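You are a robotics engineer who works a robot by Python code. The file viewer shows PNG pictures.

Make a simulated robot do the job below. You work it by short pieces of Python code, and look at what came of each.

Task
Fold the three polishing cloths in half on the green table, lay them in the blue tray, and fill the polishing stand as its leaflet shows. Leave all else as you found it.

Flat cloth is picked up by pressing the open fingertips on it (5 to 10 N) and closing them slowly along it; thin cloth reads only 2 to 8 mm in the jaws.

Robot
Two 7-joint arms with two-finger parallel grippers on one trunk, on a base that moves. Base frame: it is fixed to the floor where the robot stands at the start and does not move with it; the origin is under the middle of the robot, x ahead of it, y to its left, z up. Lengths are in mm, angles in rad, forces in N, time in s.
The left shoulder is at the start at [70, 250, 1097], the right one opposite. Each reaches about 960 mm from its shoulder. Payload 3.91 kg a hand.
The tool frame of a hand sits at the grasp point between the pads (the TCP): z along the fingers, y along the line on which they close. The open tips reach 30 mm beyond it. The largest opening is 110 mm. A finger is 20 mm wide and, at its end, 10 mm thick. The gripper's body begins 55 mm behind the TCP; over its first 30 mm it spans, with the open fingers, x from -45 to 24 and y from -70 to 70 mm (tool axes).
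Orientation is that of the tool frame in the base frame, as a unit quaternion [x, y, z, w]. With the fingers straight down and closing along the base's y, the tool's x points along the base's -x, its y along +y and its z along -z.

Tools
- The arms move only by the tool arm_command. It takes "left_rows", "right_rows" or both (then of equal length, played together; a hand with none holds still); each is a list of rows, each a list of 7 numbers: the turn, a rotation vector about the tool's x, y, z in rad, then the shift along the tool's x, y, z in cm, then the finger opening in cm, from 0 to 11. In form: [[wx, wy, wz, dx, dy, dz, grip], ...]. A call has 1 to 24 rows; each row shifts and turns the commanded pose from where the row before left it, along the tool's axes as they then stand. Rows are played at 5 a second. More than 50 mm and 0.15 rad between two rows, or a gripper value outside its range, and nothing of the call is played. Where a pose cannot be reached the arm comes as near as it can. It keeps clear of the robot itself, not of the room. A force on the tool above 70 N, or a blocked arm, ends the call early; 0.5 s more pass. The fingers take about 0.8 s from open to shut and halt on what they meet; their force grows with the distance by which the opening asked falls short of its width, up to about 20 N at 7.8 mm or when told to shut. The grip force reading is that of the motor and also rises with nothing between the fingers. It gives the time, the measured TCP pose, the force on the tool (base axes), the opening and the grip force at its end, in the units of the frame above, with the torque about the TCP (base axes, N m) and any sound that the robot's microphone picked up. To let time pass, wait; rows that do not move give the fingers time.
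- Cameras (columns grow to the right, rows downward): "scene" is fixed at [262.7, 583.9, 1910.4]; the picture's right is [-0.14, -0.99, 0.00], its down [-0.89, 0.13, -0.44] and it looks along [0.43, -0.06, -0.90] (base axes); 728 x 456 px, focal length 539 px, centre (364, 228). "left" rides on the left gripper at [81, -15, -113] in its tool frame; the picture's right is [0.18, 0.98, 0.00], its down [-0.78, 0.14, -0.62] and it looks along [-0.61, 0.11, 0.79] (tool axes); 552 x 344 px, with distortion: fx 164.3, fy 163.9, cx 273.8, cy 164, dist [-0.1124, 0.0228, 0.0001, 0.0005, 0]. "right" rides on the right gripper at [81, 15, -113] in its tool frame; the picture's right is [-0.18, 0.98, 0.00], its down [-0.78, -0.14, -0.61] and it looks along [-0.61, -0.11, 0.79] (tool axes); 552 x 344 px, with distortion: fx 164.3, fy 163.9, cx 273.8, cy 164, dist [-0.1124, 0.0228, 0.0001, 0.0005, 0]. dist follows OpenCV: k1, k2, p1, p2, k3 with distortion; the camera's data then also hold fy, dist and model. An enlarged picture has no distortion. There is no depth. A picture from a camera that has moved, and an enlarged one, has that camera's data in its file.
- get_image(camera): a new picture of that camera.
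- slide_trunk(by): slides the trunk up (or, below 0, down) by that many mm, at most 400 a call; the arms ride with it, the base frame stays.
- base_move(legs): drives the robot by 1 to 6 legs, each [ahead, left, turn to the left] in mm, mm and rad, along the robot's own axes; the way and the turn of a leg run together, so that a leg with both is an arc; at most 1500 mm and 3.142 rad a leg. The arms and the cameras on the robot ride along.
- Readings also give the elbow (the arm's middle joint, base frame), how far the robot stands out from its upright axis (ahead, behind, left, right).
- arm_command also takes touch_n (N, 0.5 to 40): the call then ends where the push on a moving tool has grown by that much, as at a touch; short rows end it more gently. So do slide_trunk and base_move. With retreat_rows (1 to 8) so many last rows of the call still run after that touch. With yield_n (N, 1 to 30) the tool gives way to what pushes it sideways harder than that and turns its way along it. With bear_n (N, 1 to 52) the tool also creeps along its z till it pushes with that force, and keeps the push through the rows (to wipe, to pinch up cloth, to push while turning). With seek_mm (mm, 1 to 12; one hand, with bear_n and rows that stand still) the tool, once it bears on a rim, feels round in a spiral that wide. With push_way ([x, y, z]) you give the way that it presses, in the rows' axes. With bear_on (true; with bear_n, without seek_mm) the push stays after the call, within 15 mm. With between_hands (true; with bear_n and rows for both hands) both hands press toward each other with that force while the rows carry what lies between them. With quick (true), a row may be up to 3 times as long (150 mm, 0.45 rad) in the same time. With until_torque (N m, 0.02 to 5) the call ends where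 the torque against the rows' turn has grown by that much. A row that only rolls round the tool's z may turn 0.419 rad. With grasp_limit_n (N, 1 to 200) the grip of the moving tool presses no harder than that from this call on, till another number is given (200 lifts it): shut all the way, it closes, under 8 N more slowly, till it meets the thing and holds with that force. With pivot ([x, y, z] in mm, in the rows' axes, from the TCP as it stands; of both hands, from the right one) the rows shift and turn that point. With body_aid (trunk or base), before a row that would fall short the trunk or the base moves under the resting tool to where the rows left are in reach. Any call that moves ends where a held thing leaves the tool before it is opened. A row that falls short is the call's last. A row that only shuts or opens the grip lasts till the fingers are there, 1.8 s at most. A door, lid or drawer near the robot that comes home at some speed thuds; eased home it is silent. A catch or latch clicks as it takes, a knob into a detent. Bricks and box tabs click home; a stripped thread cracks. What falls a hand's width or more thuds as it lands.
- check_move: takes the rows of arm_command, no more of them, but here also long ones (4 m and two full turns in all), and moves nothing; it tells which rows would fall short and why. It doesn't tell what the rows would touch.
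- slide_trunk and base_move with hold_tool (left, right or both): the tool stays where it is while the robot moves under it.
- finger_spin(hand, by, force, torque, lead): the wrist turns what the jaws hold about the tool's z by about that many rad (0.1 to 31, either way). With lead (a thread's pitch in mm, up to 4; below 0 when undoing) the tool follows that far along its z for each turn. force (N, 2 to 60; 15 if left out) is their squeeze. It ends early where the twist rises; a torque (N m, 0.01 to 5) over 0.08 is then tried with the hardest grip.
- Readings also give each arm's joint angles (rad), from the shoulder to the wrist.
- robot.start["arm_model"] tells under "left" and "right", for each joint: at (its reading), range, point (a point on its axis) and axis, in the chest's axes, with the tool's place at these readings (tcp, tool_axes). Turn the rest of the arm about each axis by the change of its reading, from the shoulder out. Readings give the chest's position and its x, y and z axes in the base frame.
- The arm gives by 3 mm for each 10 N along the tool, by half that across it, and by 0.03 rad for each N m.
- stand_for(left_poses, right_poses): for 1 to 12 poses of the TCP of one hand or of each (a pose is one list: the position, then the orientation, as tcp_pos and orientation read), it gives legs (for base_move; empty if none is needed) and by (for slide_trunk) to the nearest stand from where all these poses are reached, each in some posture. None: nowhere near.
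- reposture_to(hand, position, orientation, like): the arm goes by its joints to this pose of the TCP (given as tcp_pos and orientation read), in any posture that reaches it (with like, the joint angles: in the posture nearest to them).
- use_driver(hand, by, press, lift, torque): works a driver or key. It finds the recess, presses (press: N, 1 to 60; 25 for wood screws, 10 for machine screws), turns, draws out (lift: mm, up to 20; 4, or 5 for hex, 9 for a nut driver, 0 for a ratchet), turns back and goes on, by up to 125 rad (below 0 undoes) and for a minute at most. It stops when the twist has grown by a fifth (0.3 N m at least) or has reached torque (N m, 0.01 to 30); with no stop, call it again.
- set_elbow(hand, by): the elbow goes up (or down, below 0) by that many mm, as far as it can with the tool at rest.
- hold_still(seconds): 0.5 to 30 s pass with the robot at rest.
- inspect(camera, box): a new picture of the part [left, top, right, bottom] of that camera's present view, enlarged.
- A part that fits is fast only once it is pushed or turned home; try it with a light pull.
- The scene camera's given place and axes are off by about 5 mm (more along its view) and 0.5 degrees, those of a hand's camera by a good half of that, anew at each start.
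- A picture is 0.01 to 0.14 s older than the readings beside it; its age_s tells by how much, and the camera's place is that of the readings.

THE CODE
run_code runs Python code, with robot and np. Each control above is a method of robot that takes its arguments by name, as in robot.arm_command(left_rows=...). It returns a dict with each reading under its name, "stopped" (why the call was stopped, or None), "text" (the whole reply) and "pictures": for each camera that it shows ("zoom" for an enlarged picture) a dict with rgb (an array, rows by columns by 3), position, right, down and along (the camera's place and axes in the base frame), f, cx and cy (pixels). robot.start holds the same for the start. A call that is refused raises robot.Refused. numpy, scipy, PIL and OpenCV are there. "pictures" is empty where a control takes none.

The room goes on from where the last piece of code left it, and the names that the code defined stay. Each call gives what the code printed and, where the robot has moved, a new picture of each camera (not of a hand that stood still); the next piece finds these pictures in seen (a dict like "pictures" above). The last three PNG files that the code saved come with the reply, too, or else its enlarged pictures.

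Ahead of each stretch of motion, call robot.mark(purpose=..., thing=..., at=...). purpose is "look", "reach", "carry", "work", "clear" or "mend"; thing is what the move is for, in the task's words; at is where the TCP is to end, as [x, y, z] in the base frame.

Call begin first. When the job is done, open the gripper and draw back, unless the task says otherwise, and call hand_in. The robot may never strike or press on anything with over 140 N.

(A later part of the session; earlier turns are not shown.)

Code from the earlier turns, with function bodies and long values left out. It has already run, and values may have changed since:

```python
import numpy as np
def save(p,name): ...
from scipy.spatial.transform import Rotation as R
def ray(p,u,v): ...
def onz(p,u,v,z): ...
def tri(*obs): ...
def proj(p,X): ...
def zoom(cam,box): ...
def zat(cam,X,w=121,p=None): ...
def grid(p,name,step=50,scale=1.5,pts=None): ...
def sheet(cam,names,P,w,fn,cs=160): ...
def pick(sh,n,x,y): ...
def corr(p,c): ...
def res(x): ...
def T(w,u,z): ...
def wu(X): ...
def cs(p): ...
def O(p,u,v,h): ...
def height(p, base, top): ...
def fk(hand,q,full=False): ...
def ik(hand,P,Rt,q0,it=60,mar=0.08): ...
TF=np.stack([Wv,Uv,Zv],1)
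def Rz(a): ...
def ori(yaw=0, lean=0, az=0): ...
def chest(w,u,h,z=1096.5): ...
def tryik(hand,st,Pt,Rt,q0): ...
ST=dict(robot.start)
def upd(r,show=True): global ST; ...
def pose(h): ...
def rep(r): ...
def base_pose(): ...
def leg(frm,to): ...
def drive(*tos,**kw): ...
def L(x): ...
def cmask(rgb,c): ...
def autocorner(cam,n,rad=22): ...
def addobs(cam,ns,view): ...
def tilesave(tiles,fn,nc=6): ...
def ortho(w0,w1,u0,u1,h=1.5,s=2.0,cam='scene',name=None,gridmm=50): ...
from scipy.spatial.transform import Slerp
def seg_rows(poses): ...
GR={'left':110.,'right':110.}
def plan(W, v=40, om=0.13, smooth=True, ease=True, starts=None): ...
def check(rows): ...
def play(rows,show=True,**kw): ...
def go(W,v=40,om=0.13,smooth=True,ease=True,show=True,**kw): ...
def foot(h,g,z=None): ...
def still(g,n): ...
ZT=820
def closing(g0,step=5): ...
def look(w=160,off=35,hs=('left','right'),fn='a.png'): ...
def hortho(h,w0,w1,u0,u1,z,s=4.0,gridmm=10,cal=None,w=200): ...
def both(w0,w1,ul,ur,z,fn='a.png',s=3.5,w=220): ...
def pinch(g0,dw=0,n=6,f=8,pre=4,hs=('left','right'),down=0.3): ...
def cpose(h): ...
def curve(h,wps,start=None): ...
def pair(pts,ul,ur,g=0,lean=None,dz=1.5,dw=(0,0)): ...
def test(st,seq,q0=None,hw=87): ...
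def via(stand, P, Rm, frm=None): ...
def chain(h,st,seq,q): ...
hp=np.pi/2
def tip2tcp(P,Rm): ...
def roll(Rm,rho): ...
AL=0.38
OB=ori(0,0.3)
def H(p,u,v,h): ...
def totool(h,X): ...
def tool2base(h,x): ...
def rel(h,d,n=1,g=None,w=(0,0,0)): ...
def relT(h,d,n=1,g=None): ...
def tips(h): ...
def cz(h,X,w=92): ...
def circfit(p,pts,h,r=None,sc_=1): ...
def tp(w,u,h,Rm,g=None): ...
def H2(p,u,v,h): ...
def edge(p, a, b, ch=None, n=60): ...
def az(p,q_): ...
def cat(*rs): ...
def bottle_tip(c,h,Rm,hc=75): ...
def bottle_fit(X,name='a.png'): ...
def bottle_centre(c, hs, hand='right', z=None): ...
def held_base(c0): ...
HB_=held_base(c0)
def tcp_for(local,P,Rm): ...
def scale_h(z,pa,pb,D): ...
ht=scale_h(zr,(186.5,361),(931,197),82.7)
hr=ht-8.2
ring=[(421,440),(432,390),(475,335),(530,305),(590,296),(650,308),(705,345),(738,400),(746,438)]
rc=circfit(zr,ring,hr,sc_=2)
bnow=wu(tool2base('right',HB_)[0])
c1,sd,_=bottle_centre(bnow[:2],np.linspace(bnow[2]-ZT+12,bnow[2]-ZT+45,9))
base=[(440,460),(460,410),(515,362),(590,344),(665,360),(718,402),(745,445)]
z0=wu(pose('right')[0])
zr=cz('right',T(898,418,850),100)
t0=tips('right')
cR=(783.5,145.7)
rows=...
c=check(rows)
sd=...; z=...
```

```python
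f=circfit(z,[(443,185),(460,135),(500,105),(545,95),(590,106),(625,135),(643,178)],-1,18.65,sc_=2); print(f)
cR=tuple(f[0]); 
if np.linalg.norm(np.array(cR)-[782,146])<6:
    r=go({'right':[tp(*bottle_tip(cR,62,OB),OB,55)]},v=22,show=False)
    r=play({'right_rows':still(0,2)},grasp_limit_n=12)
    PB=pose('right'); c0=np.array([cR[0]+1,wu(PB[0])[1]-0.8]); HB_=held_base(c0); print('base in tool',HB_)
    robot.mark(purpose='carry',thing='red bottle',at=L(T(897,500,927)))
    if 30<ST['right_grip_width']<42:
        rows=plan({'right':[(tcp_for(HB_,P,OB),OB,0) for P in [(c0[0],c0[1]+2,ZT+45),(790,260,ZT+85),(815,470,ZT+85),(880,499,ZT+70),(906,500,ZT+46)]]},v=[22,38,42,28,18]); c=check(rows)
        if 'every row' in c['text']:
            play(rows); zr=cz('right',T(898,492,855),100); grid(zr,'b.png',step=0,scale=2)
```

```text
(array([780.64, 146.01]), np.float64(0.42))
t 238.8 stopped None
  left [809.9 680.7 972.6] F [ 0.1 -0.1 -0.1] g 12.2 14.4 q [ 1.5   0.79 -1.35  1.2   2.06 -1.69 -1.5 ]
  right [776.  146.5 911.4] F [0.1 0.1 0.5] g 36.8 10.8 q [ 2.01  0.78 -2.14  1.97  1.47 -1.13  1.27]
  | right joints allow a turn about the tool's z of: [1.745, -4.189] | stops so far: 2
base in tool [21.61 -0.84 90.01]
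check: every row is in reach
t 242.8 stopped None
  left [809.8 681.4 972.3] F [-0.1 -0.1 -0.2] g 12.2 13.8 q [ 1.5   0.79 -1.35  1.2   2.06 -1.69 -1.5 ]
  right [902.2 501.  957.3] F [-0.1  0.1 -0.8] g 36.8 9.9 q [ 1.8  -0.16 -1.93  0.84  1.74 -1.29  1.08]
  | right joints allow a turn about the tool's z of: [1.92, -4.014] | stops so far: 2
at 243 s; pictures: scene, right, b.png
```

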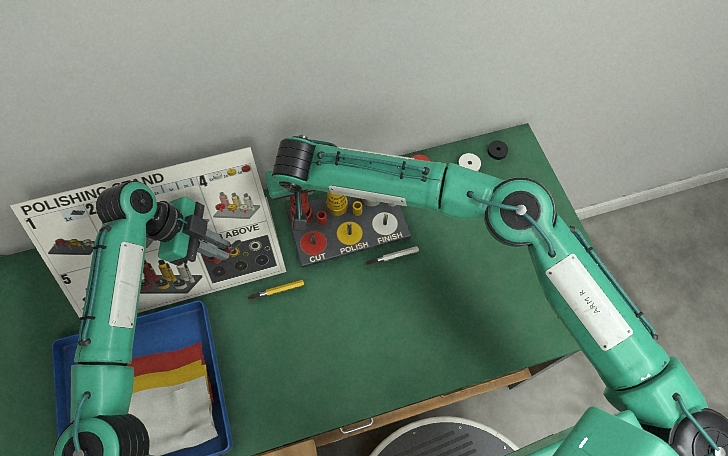

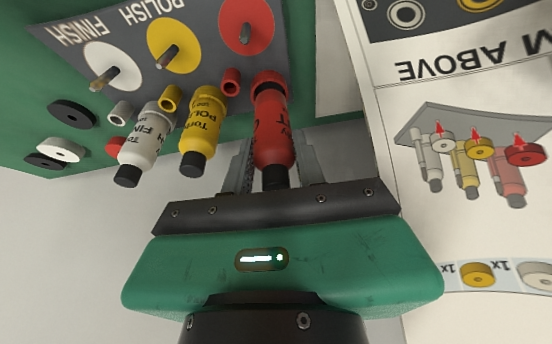

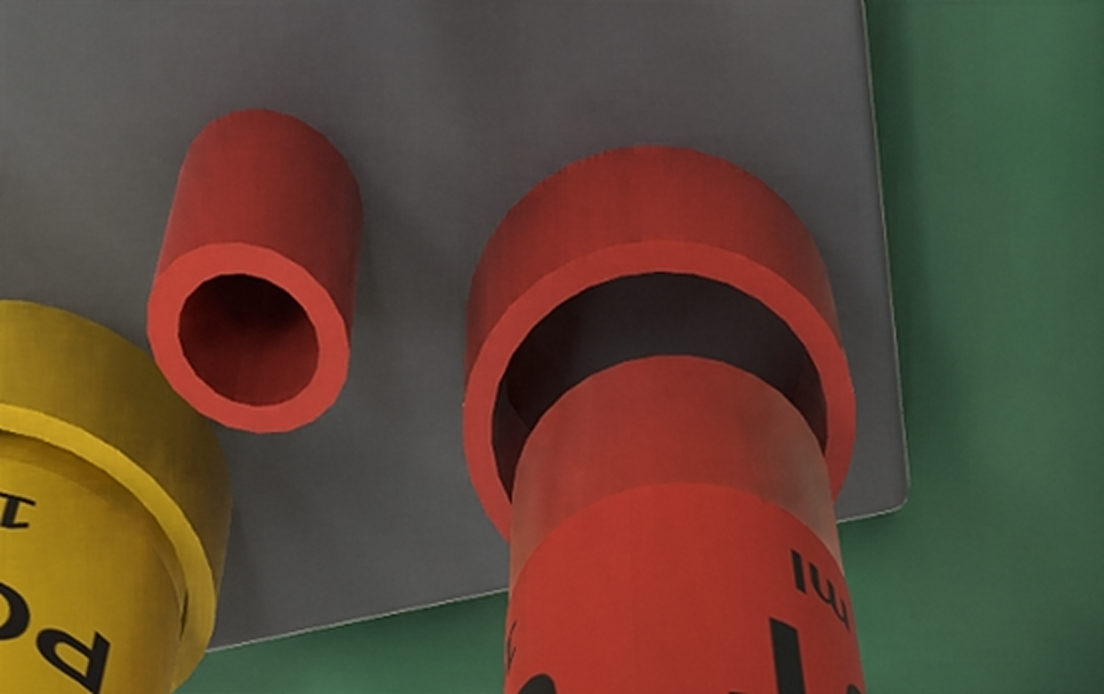

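```python
ring=[(491,420),(503,365),(545,312),(600,281),(660,272),(720,282),(775,315),(812,365),(828,420)]
base=[(514,480),(535,425),(590,374),(670,355),(745,370),(800,412),(828,465)]
for h in (35,36): print('ring',h,circfit(zr,ring,h,sc_=2),circfit(zr,ring,h,20.1,sc_=2))
for h in (44,45,46): print('base',h,circfit(zr,base,h,sc_=2),circfit(zr,base,h,18.6,sc_=2))
print('tubeR',H2(zr,249,340,43.4), wu(tool2base('right',HB_)[0]))
```

```text
ring 35 (array([906.27, 499.75,  20.39]), np.float64(0.15)) (array([905.9 , 499.82]), np.float64(0.4))
ring 36 (array([905.65, 499.84,  20.28]), np.float64(0.15)) (array([905.42, 499.88]), np.float64(0.31))
base 44 (array([909.59, 500.4 ,  19.02]), np.float64(0.15)) (array([909.05, 500.48]), np.float64(0.39))
base 45 (array([908.92, 500.49,  18.91]), np.float64(0.15)) (array([908.52, 500.55]), np.float64(0.31))
base 46 (array([908.25, 500.58,  18.8 ]), np.float64(0.15)) (array([907.99, 500.62]), np.float64(0.23))
tubeR [880.59 459.15 863.4 ] [908.19 500.23 864.92]
at 243 s; pictures: none, as the robot has not moved
```

```python
z0=wu(pose('right')[0])
r=play(cat(relT('right',(-2.8,-0.7,-5),2),relT('right',(0,0,-31),10)),touch_n=3)
print('moved',wu(pose('right')[0])-z0)
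zr=cz('right',T(898,492,850),100); grid(zr,'b.png',step=0,scale=1.5)
```

```text
t 245.7 stopped stopped in row 12 (right hand): the force on the tool changed by as much as was asked; the commanded pose now lies on the row's line, as far along as the tool got
  left [809.9 681.3 972.2] F [-0.3 -0.3  0.1] g 12.2 14.1 q [ 1.5   0.79 -1.35  1.2   2.06 -1.69 -1.5 ]
  right [899.1 499.4 928.3] F [ 0.2  0.8 -1.1] g 36.8 10.2 q [ 1.77 -0.15 -1.94  0.87  1.7  -1.26  1.12]
  | right joints allow a turn about the tool's z of: [1.92, -4.014] | stops so far: 2 | stopped in row 12 (right hand): the force on the tool changed by as much as was asked; the commanded pose now lies on the row's line, as far along as the tool got
moved [ -3.17  -1.66 -29.  ]
at 246 s; pictures: scene, right, b.png
```

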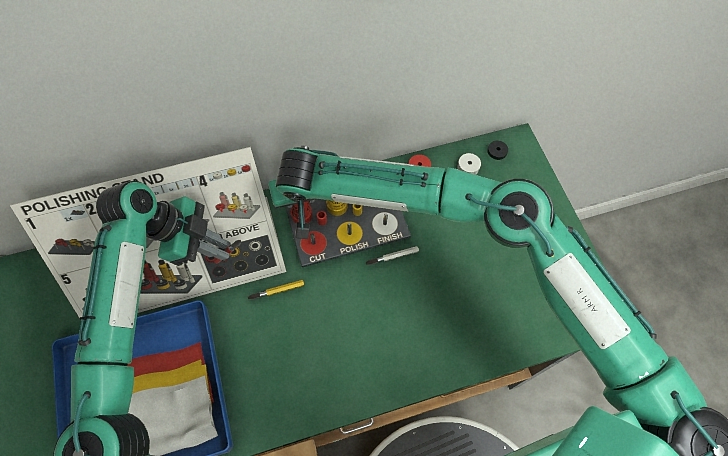

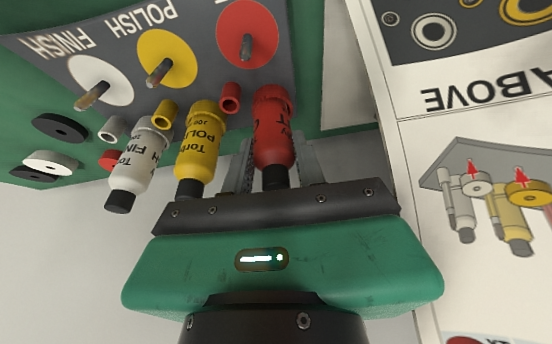

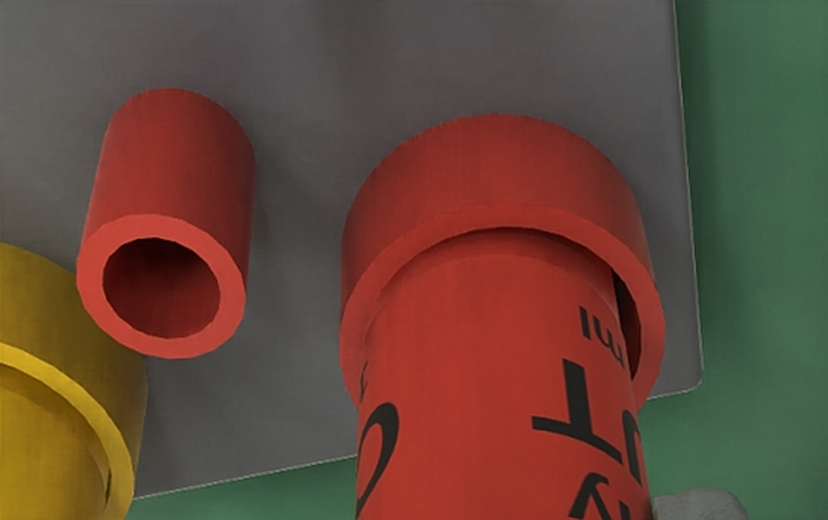

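```python
robot.mark(purpose='clear',thing='red bottle',at=L(T(880,499,1000)))
r=play({'right_rows':still(55,1)},show=False)
def simcam(h,P,Rm):
    p0,R0_=pose(h); c=robot.get_image(camera=h)['pictures'][h]; q=dict(c); M=Rm@R0_.T
    q['position']=T(*P)+M@(np.array(c['position'])-p0)
    for k in('right','down','along'): q[k]=M@np.array(c[k])
    return q
OVR=ori(1.0,0.55,1.0); PV=tp(900,170,105,OVR,60)
q=simcam('right',PV[0],OVR); print(wu(q['position'])); print(proj(q,[T(880.6,459,863),T(881,377,863),T(882,294,863),T(880.6,459,885),T(882,294,885)]))
t0=tips('right')
rows=plan({'right':[tp(t0[0]-20,t0[1],152,OB,55),tp(850,400,170,ori(0.25,0.35,0.25),58),tp(865,255,160,ori(0.7,0.48,0.7),60),PV]},v=[28,40,40,30]); c=check(rows)
if 'every row' in c['text']:
    play(rows); print('elbow',wu(np.array(ST['right_elbow'])))
    save(zat('right',T(880,390,880),130),'a.png')
```

```text
[ 810.35   58.65 1004.25]
[[357.02 153.04]
 [345.72 142.46]
 [328.32 126.96]
 [359.53 161.55]
 [331.38 138.71]]
check: every row is in reach
t 250.3 stopped None
  left [809.9 680.8 972.8] F [-0.1  0.1 -0.2] g 12.2 13.9 q [ 1.5   0.79 -1.35  1.2   2.06 -1.69 -1.5 ]
  right [890.5 157.4 951.9] F [-0.4  1.3  1. ] g 60.8 0.1 q [ 1.75  0.84 -1.78  1.58  1.8  -0.95 -0.22]
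  | right joints allow a turn about the tool's z of: [3.491, -2.793] | stops so far: 2
elbow [ 565.84 -181.98 1143.9 ]
at 250 s; pictures: scene, right, a.png
```

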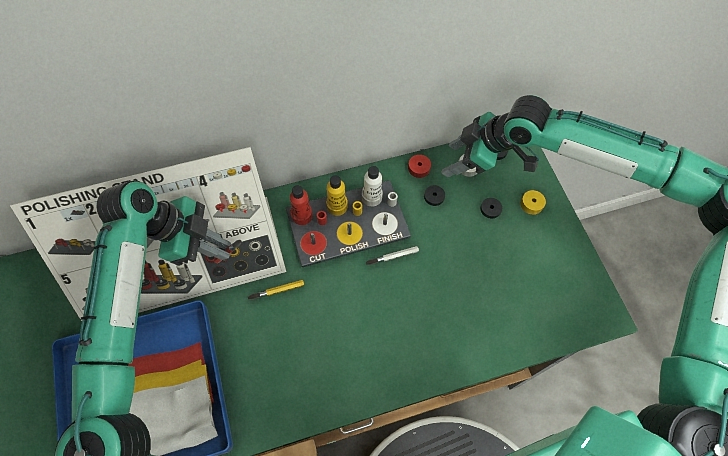

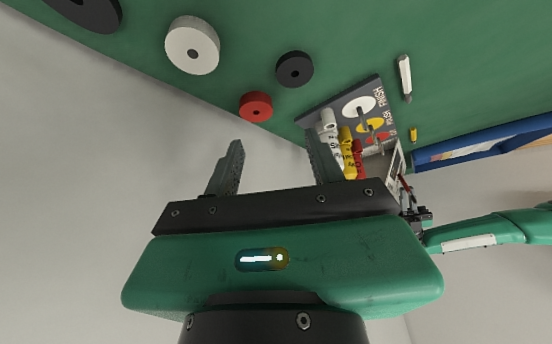

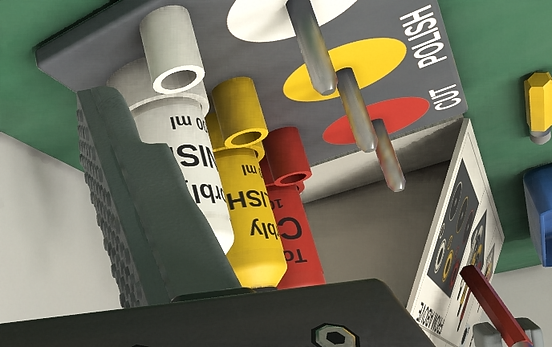

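```python
E_=np.array([56.6,0,54.0]); OI=ori(0,hp-AL)
robot.mark(purpose='carry',thing='red brush',at=L(T(842,465,908)))
Rmid=Slerp([0,1],R.from_matrix([pose('left')[1],OI]))([0.5,0.9]).as_matrix()
rows=plan({'left':[tp(790,570,150,Rmid[0],0),tp(825,475,148,Rmid[1],0),(tcp_for(E_,(869,465,ZT+60),OI),OI,0)]},v=[35,35,20]); print(len(rows['left_rows'])); c=check(rows)
def two(X,fn='a.png',wl=92,wr=92):
    a=cz('left',X,wl); b=cz('right',X,wr); grid(a,'a.png',step=0,scale=2); grid(b,'b.png',step=0,scale=2); return a,b
if 'every row' in c['text']:
    play(rows); print('elbow',wu(np.array(ST['left_elbow'])))
    za,zb=two(T(873,463,872))
```

```text
18
check: every row is in reach
t 254.6 stopped None
  left [839.8 464.3 952.8] F [-0.5 -0.4 -0.2] g 12.2 13.6 q [ 1.19  0.57 -1.31  1.95  0.16 -1.31  1.29]
  right [890.6 157.2 951.2] F [-0.1  1.1  0.9] g 60.8 0.0 q [ 1.75  0.84 -1.78  1.58  1.8  -0.95 -0.22]
  | left joints allow a turn about the tool's z of: [5.411, -2.793] | stops so far: 2
elbow [516.11 801.13 973.8 ]
at 255 s; pictures: scene, left, a.png, b.png
```

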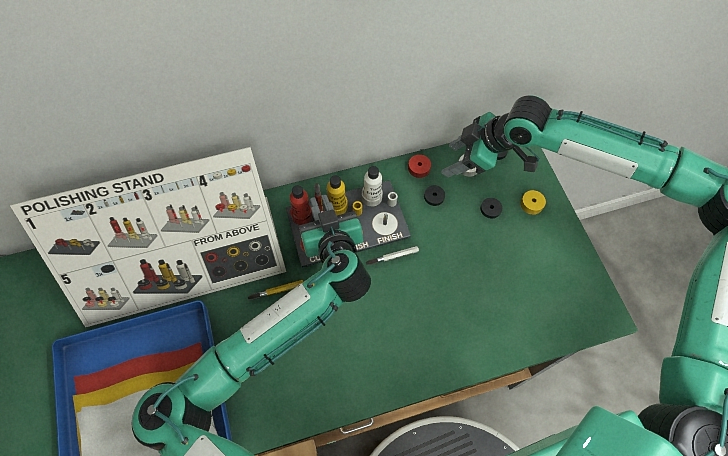

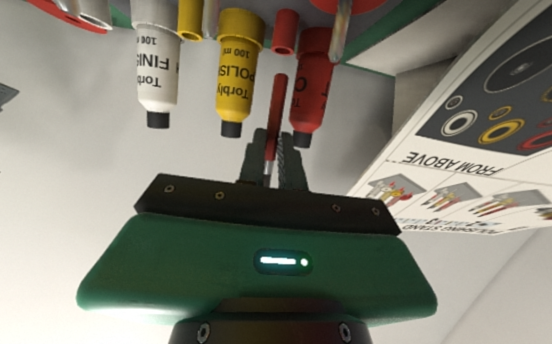

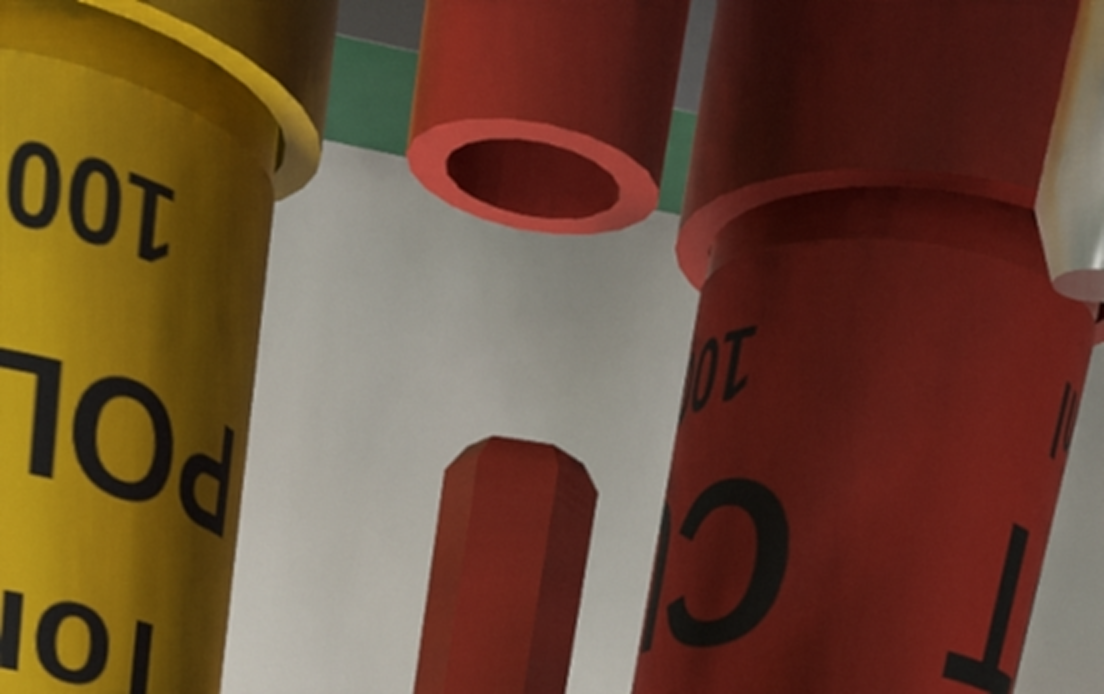

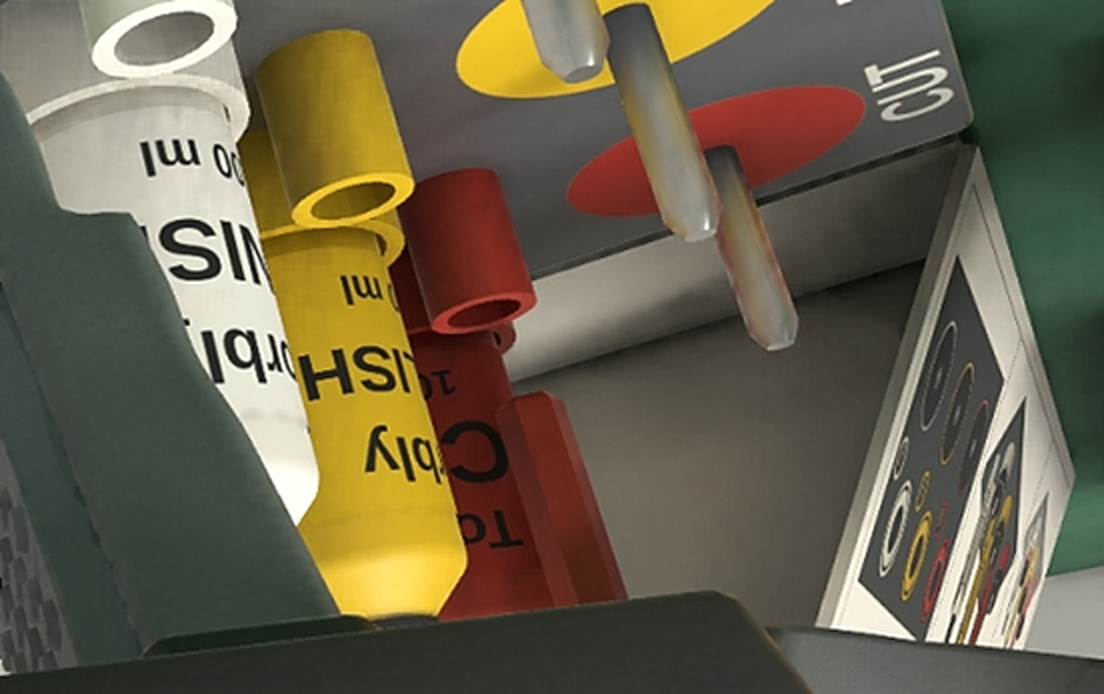

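```python
upd(robot.set_elbow(hand='left',by=110)); print('elbow',wu(np.array(ST['left_elbow'])))
za,zb=two(T(873,463,878))
```

```text
t 255.9 stopped None
  left [839.8 464.  952.3] F [-0.4 -0.6 -0.4] g 12.2 14.2 q [ 1.54  0.58 -1.73  1.95  0.26 -1.25  1.61]
  right [890.8 157.4 951.2] F [-0.1  1.3  0.9] g 60.8 0.0 q [ 1.76  0.84 -1.8   1.58  1.8  -0.94 -0.22]
  | stops so far: 2
elbow [ 535.41  807.42 1083.1 ]
at 256 s; pictures: scene, a.png, b.png
```

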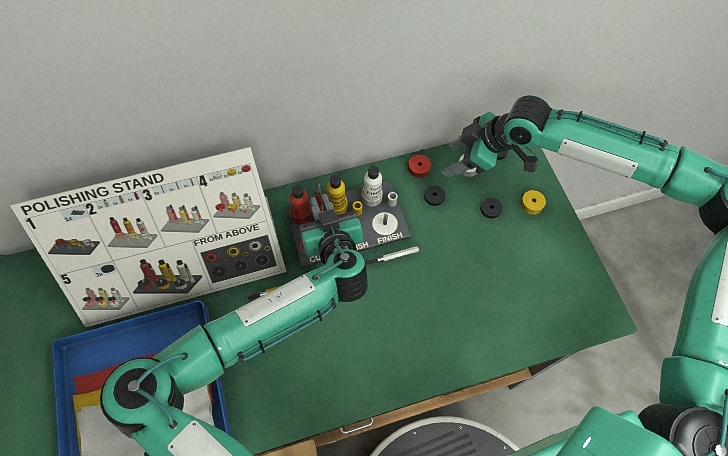

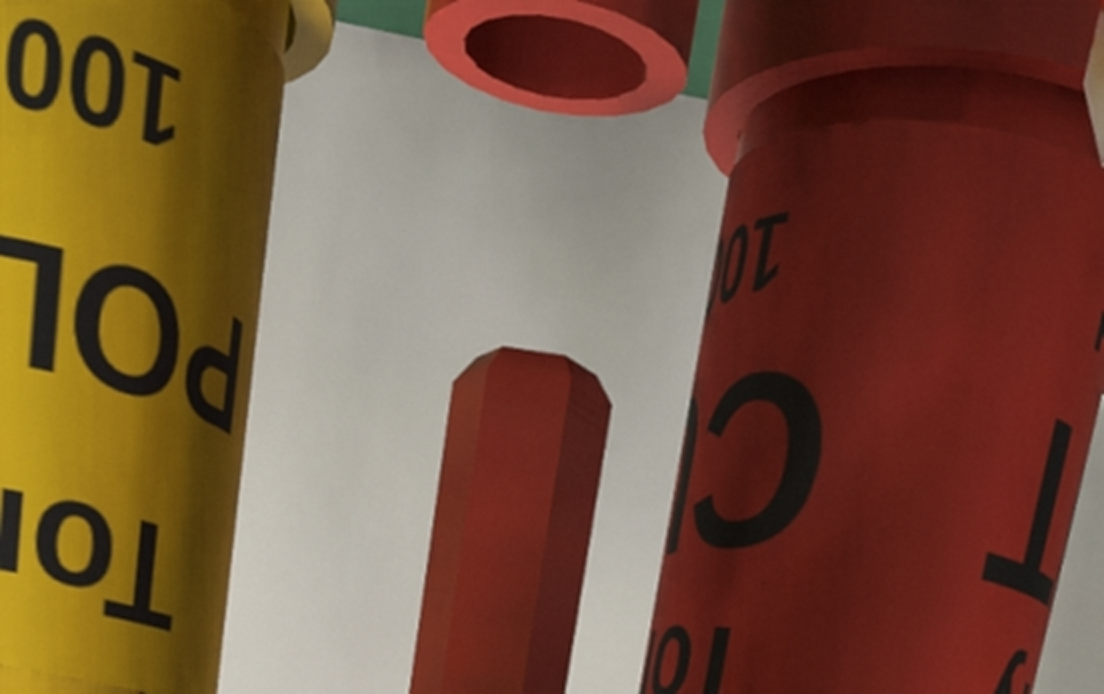

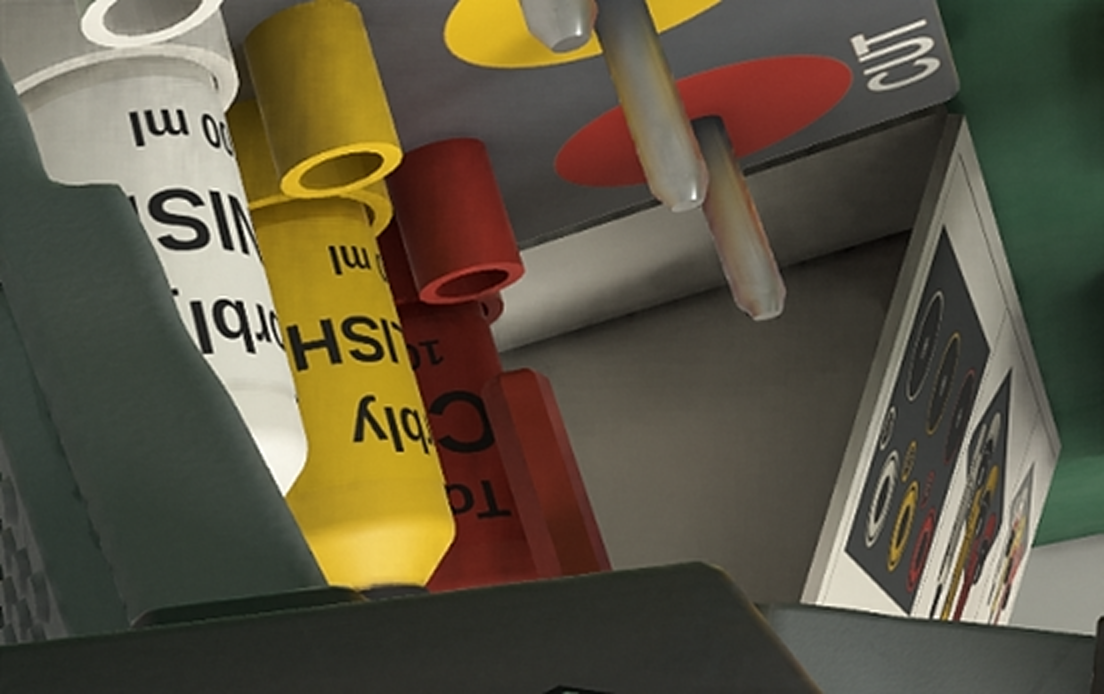

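```python
def lat(p,target_px,ht,pts):
    # sideways offset (mm) and height of object points from the target's vertical, seen from this camera
    X=H2(p,*target_px,ht); cam=wu(p['position']); d=X[:2]-cam[:2]; D=np.linalg.norm(d); d/=D; n=np.array([-d[1],d[0]]); out=[]
    for q_ in pts:
        o,r_=ray(p,q_[0]/2-.25,q_[1]/2-.25); r_=TF.T@r_; Y=cam+r_*D/(r_[:2]@d); out.append(((Y[:2]-X[:2])@n,Y[2]-X[2]))
    return n,np.array(out),X
def offs(A,B):
    (n1,o1,X1),(n2,o2,X2)=A,B; print('target',X1,X2,'\n left',o1.ravel(),'right',o2.ravel())
    e=np.linalg.solve(np.array([n1,n2]),[o1[0,0],o2[0,0]]); print('end offset (w,u)',e)
    if len(o1)>1 and len(o2)>1:
        t=np.linalg.solve(np.array([n1,n2]),[(o1[1,0]-o1[0,0])/(o1[1,1]-o1[0,1]),(o2[1,0]-o2[0,0])/(o2[1,1]-o2[0,1])]); print('tilt per height (w,u)',np.round(t,3)*1000,'mrad')
    return e
e=offs(lat(za,(556,57),42,[(532.5,394.5),(488,692)]),lat(zb,(471.5,282),43.3,[(516,386.5),(579.5,573)]))
```

```text
target [858.07 460.16 862.  ] [873.66 437.31 863.3 ] 
 left [ 2.22 22.73  2.43 44.96] right [ 2.09 23.83  3.01 62.76]
end offset (w,u) [-1.76  2.1 ]
tilt per height (w,u) [-23.   8.] mrad
at 256 s; pictures: none, as the robot has not moved
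```

```python
def tilt(p,tgt,ht,a,b):
    n,o,X=lat(p,tgt,ht,[a,b]); return round(1000*(o[1,0]-o[0,0])/(o[1,1]-o[0,1]),1)
def e2(p,a,b): return edge(p,np.array(a)/2,np.array(b)/2)*2+0.5
print('right: yellow edge',tilt(zb,(471.5,282),43.3,e2(zb,(368,250),(392,250)),e2(zb,(435,500),(460,500))),
 'peg left',tilt(zb,(471.5,282),43.3,e2(zb,(700,230),(724,230)),e2(zb,(720,290),(745,290))),'peg right',tilt(zb,(471.5,282),43.3,e2(zb,(720,150),(745,150)),e2(zb,(768,280),(795,280))),
 'brush right',tilt(zb,(471.5,282),43.3,e2(zb,(545,400),(566,400)),e2(zb,(598,560),(620,560))))
print('left: yellow edge',tilt(za,(556,57),42,e2(za,(262,150),(290,150)),e2(za,(208,650),(236,650))),'red edge',tilt(za,(556,57),42,e2(za,(708,220),(736,220)),e2(za,(636,650),(664,650))),
 'brush',tilt(za,(556,57),42,e2(za,(436,420),(464,420)),e2(za,(400,680),(428,680))),tilt(za,(556,57),42,e2(za,(594,440),(620,440)),e2(za,(554,680),(580,680))))
```

```text
right: yellow edge -9.8 peg left -8.5 peg right -5.2 brush right 12.5
left: yellow edge 7.9 red edge 7.3 brush 5.4 7.2
at 256 s; pictures: none, as the robot has not moved
```

```python
def adjust(h,local,d,dl=0,n=4):
    # shift the held point 'local' by d (table axes) and change the lean by dl about it
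    p,Rm=pose(h); X=p+Rm@local; R2=roll(Rm,dl); P2=X+TF@np.array(d,float)-R2@local
    Rs=Slerp([0,1],R.from_matrix([Rm,R2]))(np.linspace(0,1,n+1)).as_matrix()
    return {h+'_rows':seg_rows([(p+(P2-p)*s,Rs[i],GR[h]) for i,s in enumerate(np.linspace(0,1,n+1))])}
r=play(adjust('left',E_,(1.9,-2.3,-18.5),-0.02),touch_n=2.5)
za,zb=two(T(868,461,863))
```

```text
t 257.8 stopped None
  left [842.8 462.5 935.1] F [-0.4 -0.6 -0.2] g 12.2 14.3 q [ 1.51  0.57 -1.73  1.93  0.24 -1.24  1.61]
  right [890.8 157.1 951.1] F [-0.1  1.2  1. ] g 60.8 0.1 q [ 1.76  0.84 -1.8   1.58  1.8  -0.94 -0.22]
  | left joints allow a turn about the tool's z of: [5.411, -2.793] | stops so far: 2
at 258 s; pictures: scene, left, a.png, b.png
```

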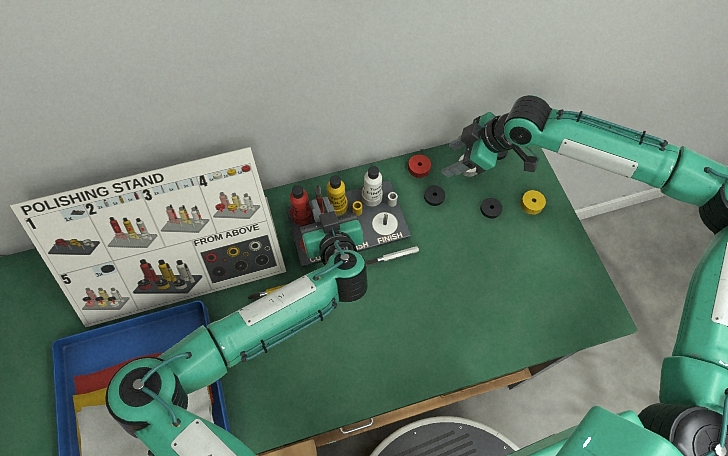

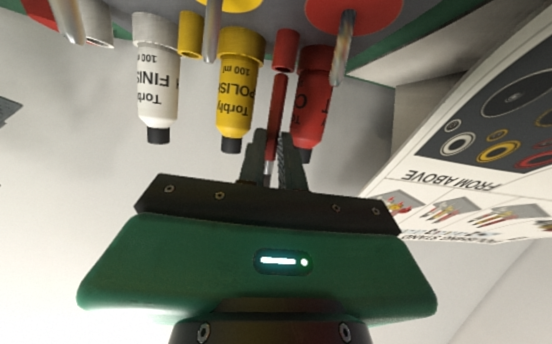

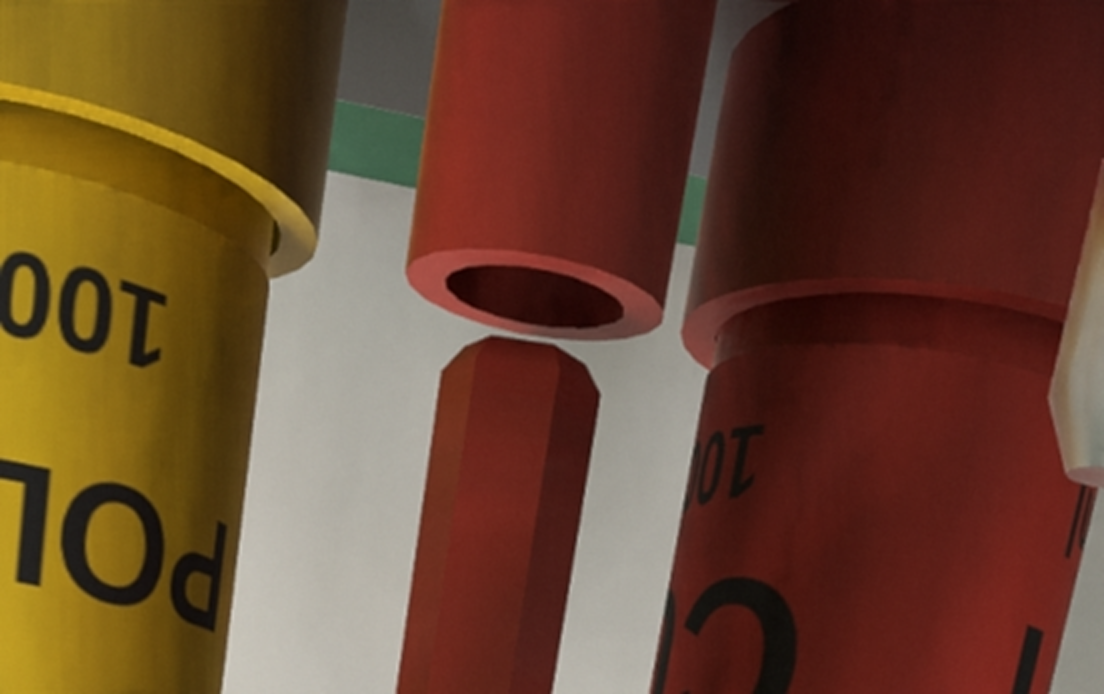

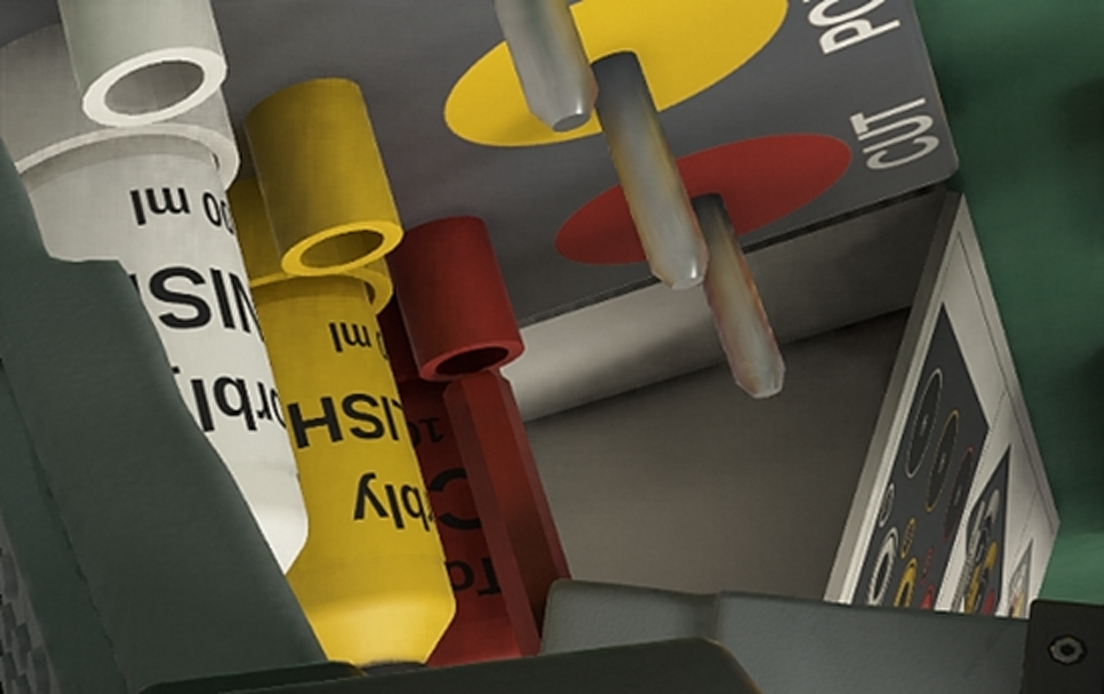

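```python
e=offs(lat(za,(535,296),37,[(521,383)]),lat(zb,(472,360.5),35,[(477,387.5)]))
if np.linalg.norm(e)<1.5:
    z0=wu(pose('left')[0])
    r=play(cat(relT('left',(-e[0],-e[1],-2),1),relT('left',(0,0,-10),5),relT('left',(0,0,-26),9)),touch_n=2.5)
    print('moved',wu(pose('left')[0])-z0)
    za,zb=two(T(868,461,875),wl=130)
```

```text
target [874.07 461.46 857.  ] [877.61 460.74 855.  ] 
 left [0.01 6.73] right [-0.6  6.3]
end offset (w,u) [0.62 0.06]
t 261.5 stopped stopped in row 15 (left hand): the force on the tool changed by as much as was asked; the commanded pose now lies on the row's line, as far along as the tool got
  left [842.8 462.  901.1] F [-0.2 -0.7  0.1] g 12.2 14.2 q [ 1.47  0.56 -1.76  1.9   0.19 -1.22  1.65]
  right [890.8 157.2 950.9] F [-0.2  1.1  0.9] g 60.8 0.1 q [ 1.76  0.84 -1.8   1.58  1.8  -0.94 -0.22]
  | left joints allow a turn about the tool's z of: [5.411, -2.793] | stops so far: 2 | stopped in row 15 (left hand): the force on the tool changed by as much as was asked; the commanded pose now lies on the row's line, as far along as the tool got
moved [  0.03  -0.51 -34.  ]
at 261 s; pictures: scene, left, a.png, b.png
```

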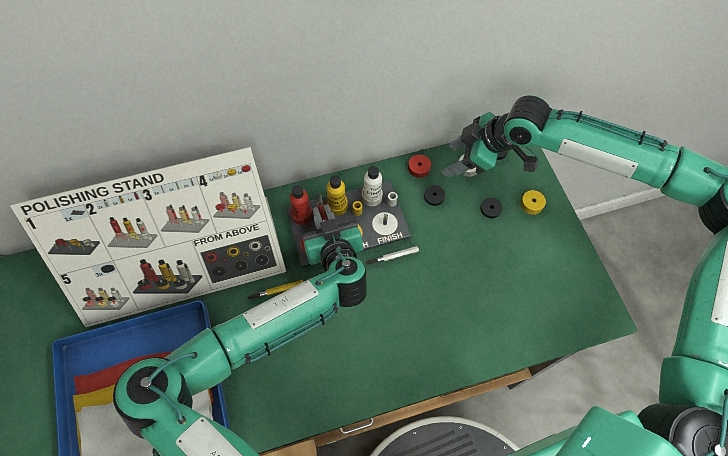

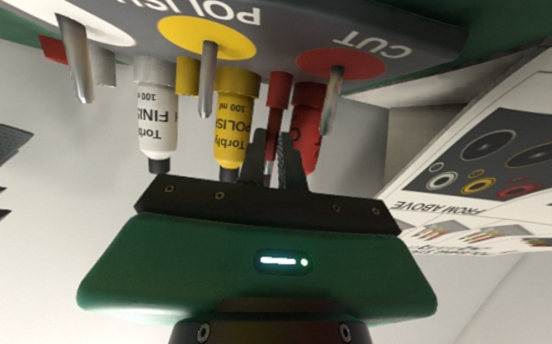

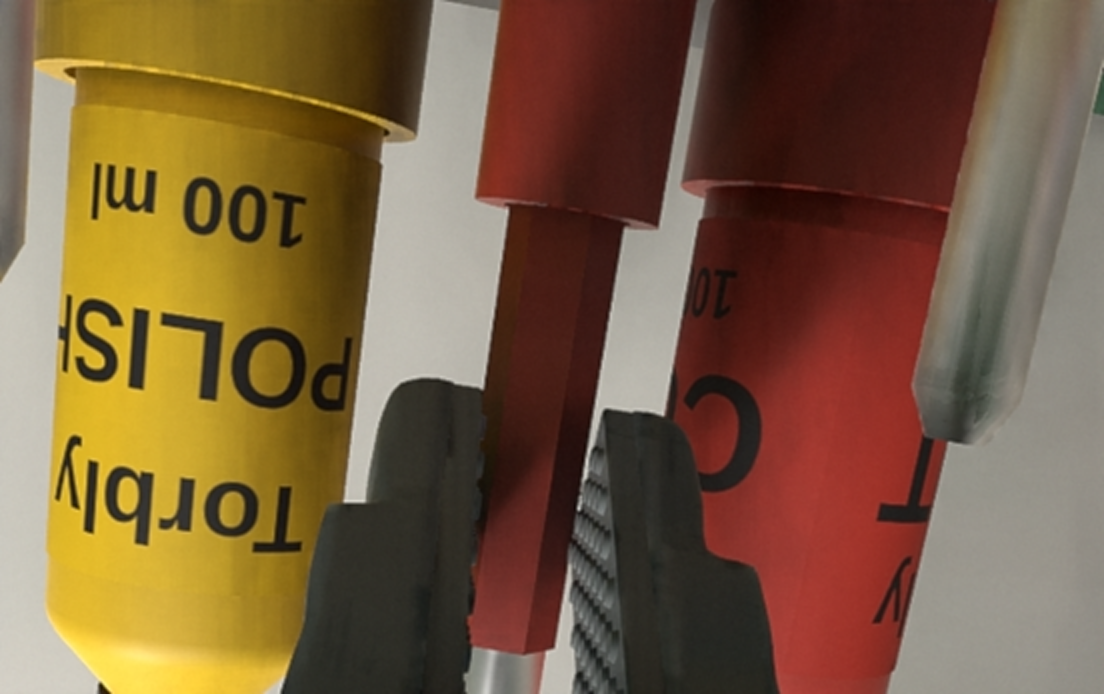

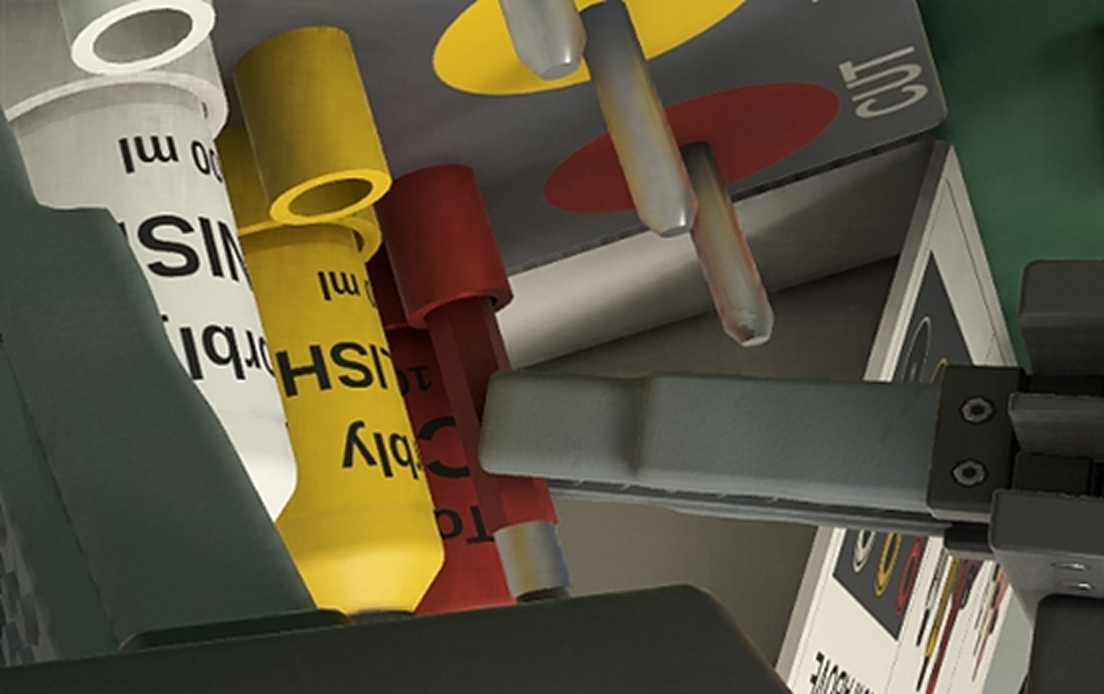

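```python
INS={'R':pose('left')}
robot.mark(purpose='clear',thing='red brush',at=L(T(775,462,935)))
r=play({'left_rows':still(23,1)},show=False)
OYB=ori(hp,AL,-hp); t0=tips('left')
Rm_=Slerp([0,1],R.from_matrix([pose('left')[1],OYB]))([0.08,0.6]).as_matrix()
robot.mark(purpose='reach',thing='yellow brush',at=L(T(745,611,852)))
rows=plan({'left':[tp(t0[0]-55,t0[1],t0[2]-ZT+28,Rm_[0],23),tp(760,545,90,Rm_[1],24),tp(745,610,32,OYB,24)]},v=[22,35,28]); print(len(rows['left_rows'])); c=check(rows)
if 'every row' in c['text']:
    play(rows); print('elbow',wu(np.array(ST['left_elbow'])))
    z=cz('left',T(745,580,826),200); grid(z,'a.png',step=0,scale=2)
```

```text
19
check: every row is in reach
t 266.3 stopped None
  left [745.  621.6 879.7] F [-0.  -0.2 -0.3] g 23.0 0.1 q [ 1.21  0.89 -1.17  1.69  1.66 -1.48  2.22]
  right [890.8 157.7 951.2] F [-0.1  1.2  1. ] g 60.8 0.1 q [ 1.76  0.84 -1.8   1.58  1.81 -0.95 -0.22]
  | left joints allow a turn about the tool's z of: [5.061, -0.698] | stops so far: 2
elbow [ 432.91  894.23 1010.  ]
at 266 s; pictures: scene, left, a.png
```

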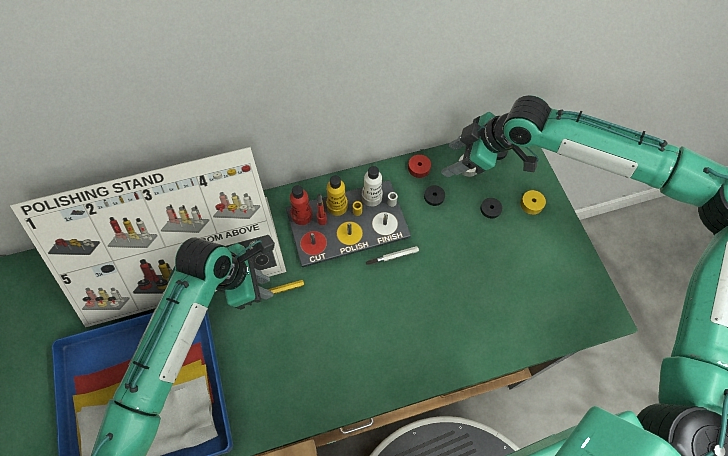

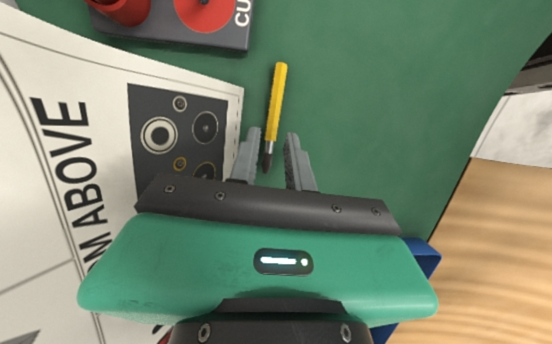

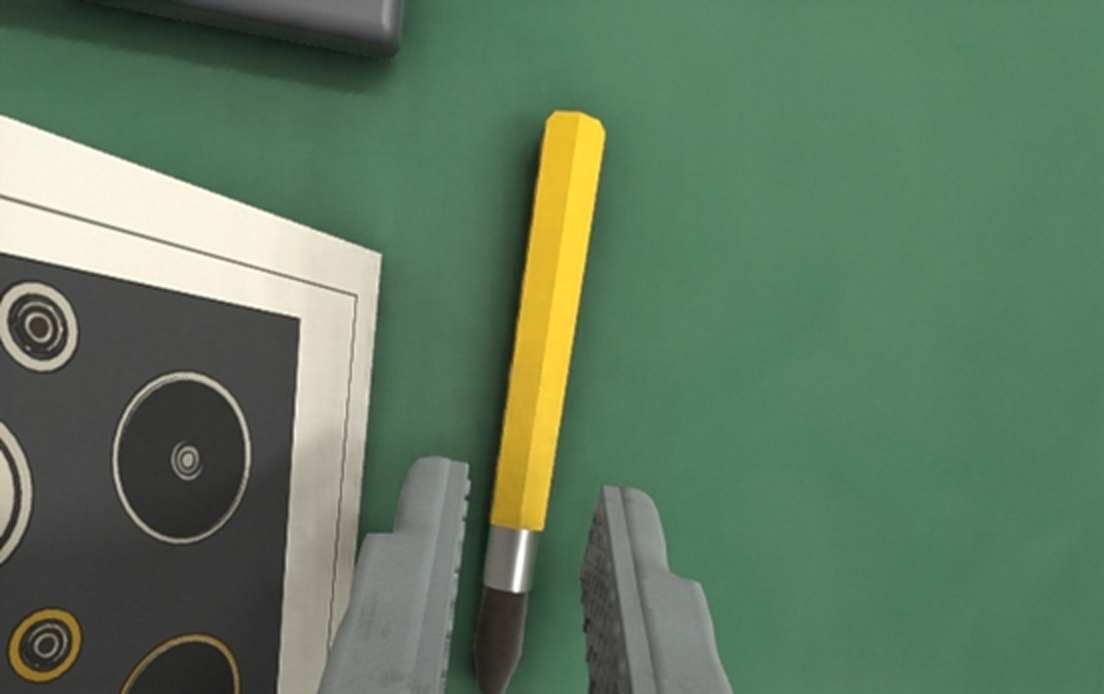

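```python
a=H2(z,574,116,4); b=H2(z,517,527,4); print(a,b,np.linalg.norm(a-b),tips('left'))
def brush_pick(a,b,Rm,gopen=23):
    d=(b-a)/np.linalg.norm(b-a); c=a+d*62
    r=go({'left':[tp(c[0],c[1]+3.2,10.5,Rm,gopen)]},v=12,show=False)
    r=play(rel('left',(0,0,13),9),touch_n=1.5); print('tips',tips('left'))
    if r['stopped']: play(rel('left',(0,0,-0.8),1),show=False)
    r=play({'left_rows':still(0,2)},grasp_limit_n=7)
    return c
cc=brush_pick(a,b,OYB)
GRASP=pose('left'); z=cz('left',T(cc[0],cc[1]-25,826),200); grid(z,'a.png',step=0,scale=2)
```

```text
[747.03 530.83 824.  ] [745.3  615.69 824.  ] 84.87854163860794 [745.25 610.53 851.83]
t 269.6 stopped stopped in row 8 (left hand): the force on the tool changed by as much as was asked; the commanded pose now lies on the row's line, as far along as the tool got
  left [746.1 605.3 850.5] F [-0.  -0.1  0.1] g 23.0 0.1 q [ 1.17  0.86 -1.18  1.68  1.62 -1.44  2.22]
  right [890.6 157.6 951.1] F [-0.3  1.4  1. ] g 60.8 0.0 q [ 1.76  0.84 -1.8   1.58  1.81 -0.95 -0.22]
  | left joints allow a turn about the tool's z of: [5.061, -0.698] | stops so far: 2 | stopped in row 8 (left hand): the force on the tool changed by as much as was asked; the commanded pose now lies on the row's line, as far along as the tool got
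tips [745.98 594.08 822.68]
t 271.8 stopped None
  left [745.1 605.  851.7] F [-0.1  0.1 -0.2] g 12.5 6.4 q [ 1.18  0.86 -1.18  1.68  1.62 -1.44  2.23]
  right [890.6 157.6 951.2] F [-0.1  1.2  0.9] g 60.8 0.0 q [ 1.76  0.84 -1.8   1.58  1.81 -0.95 -0.22]
  | left joints allow a turn about the tool's z of: [5.061, -0.698] | stops so far: 2
at 272 s; pictures: scene, left, a.png
```

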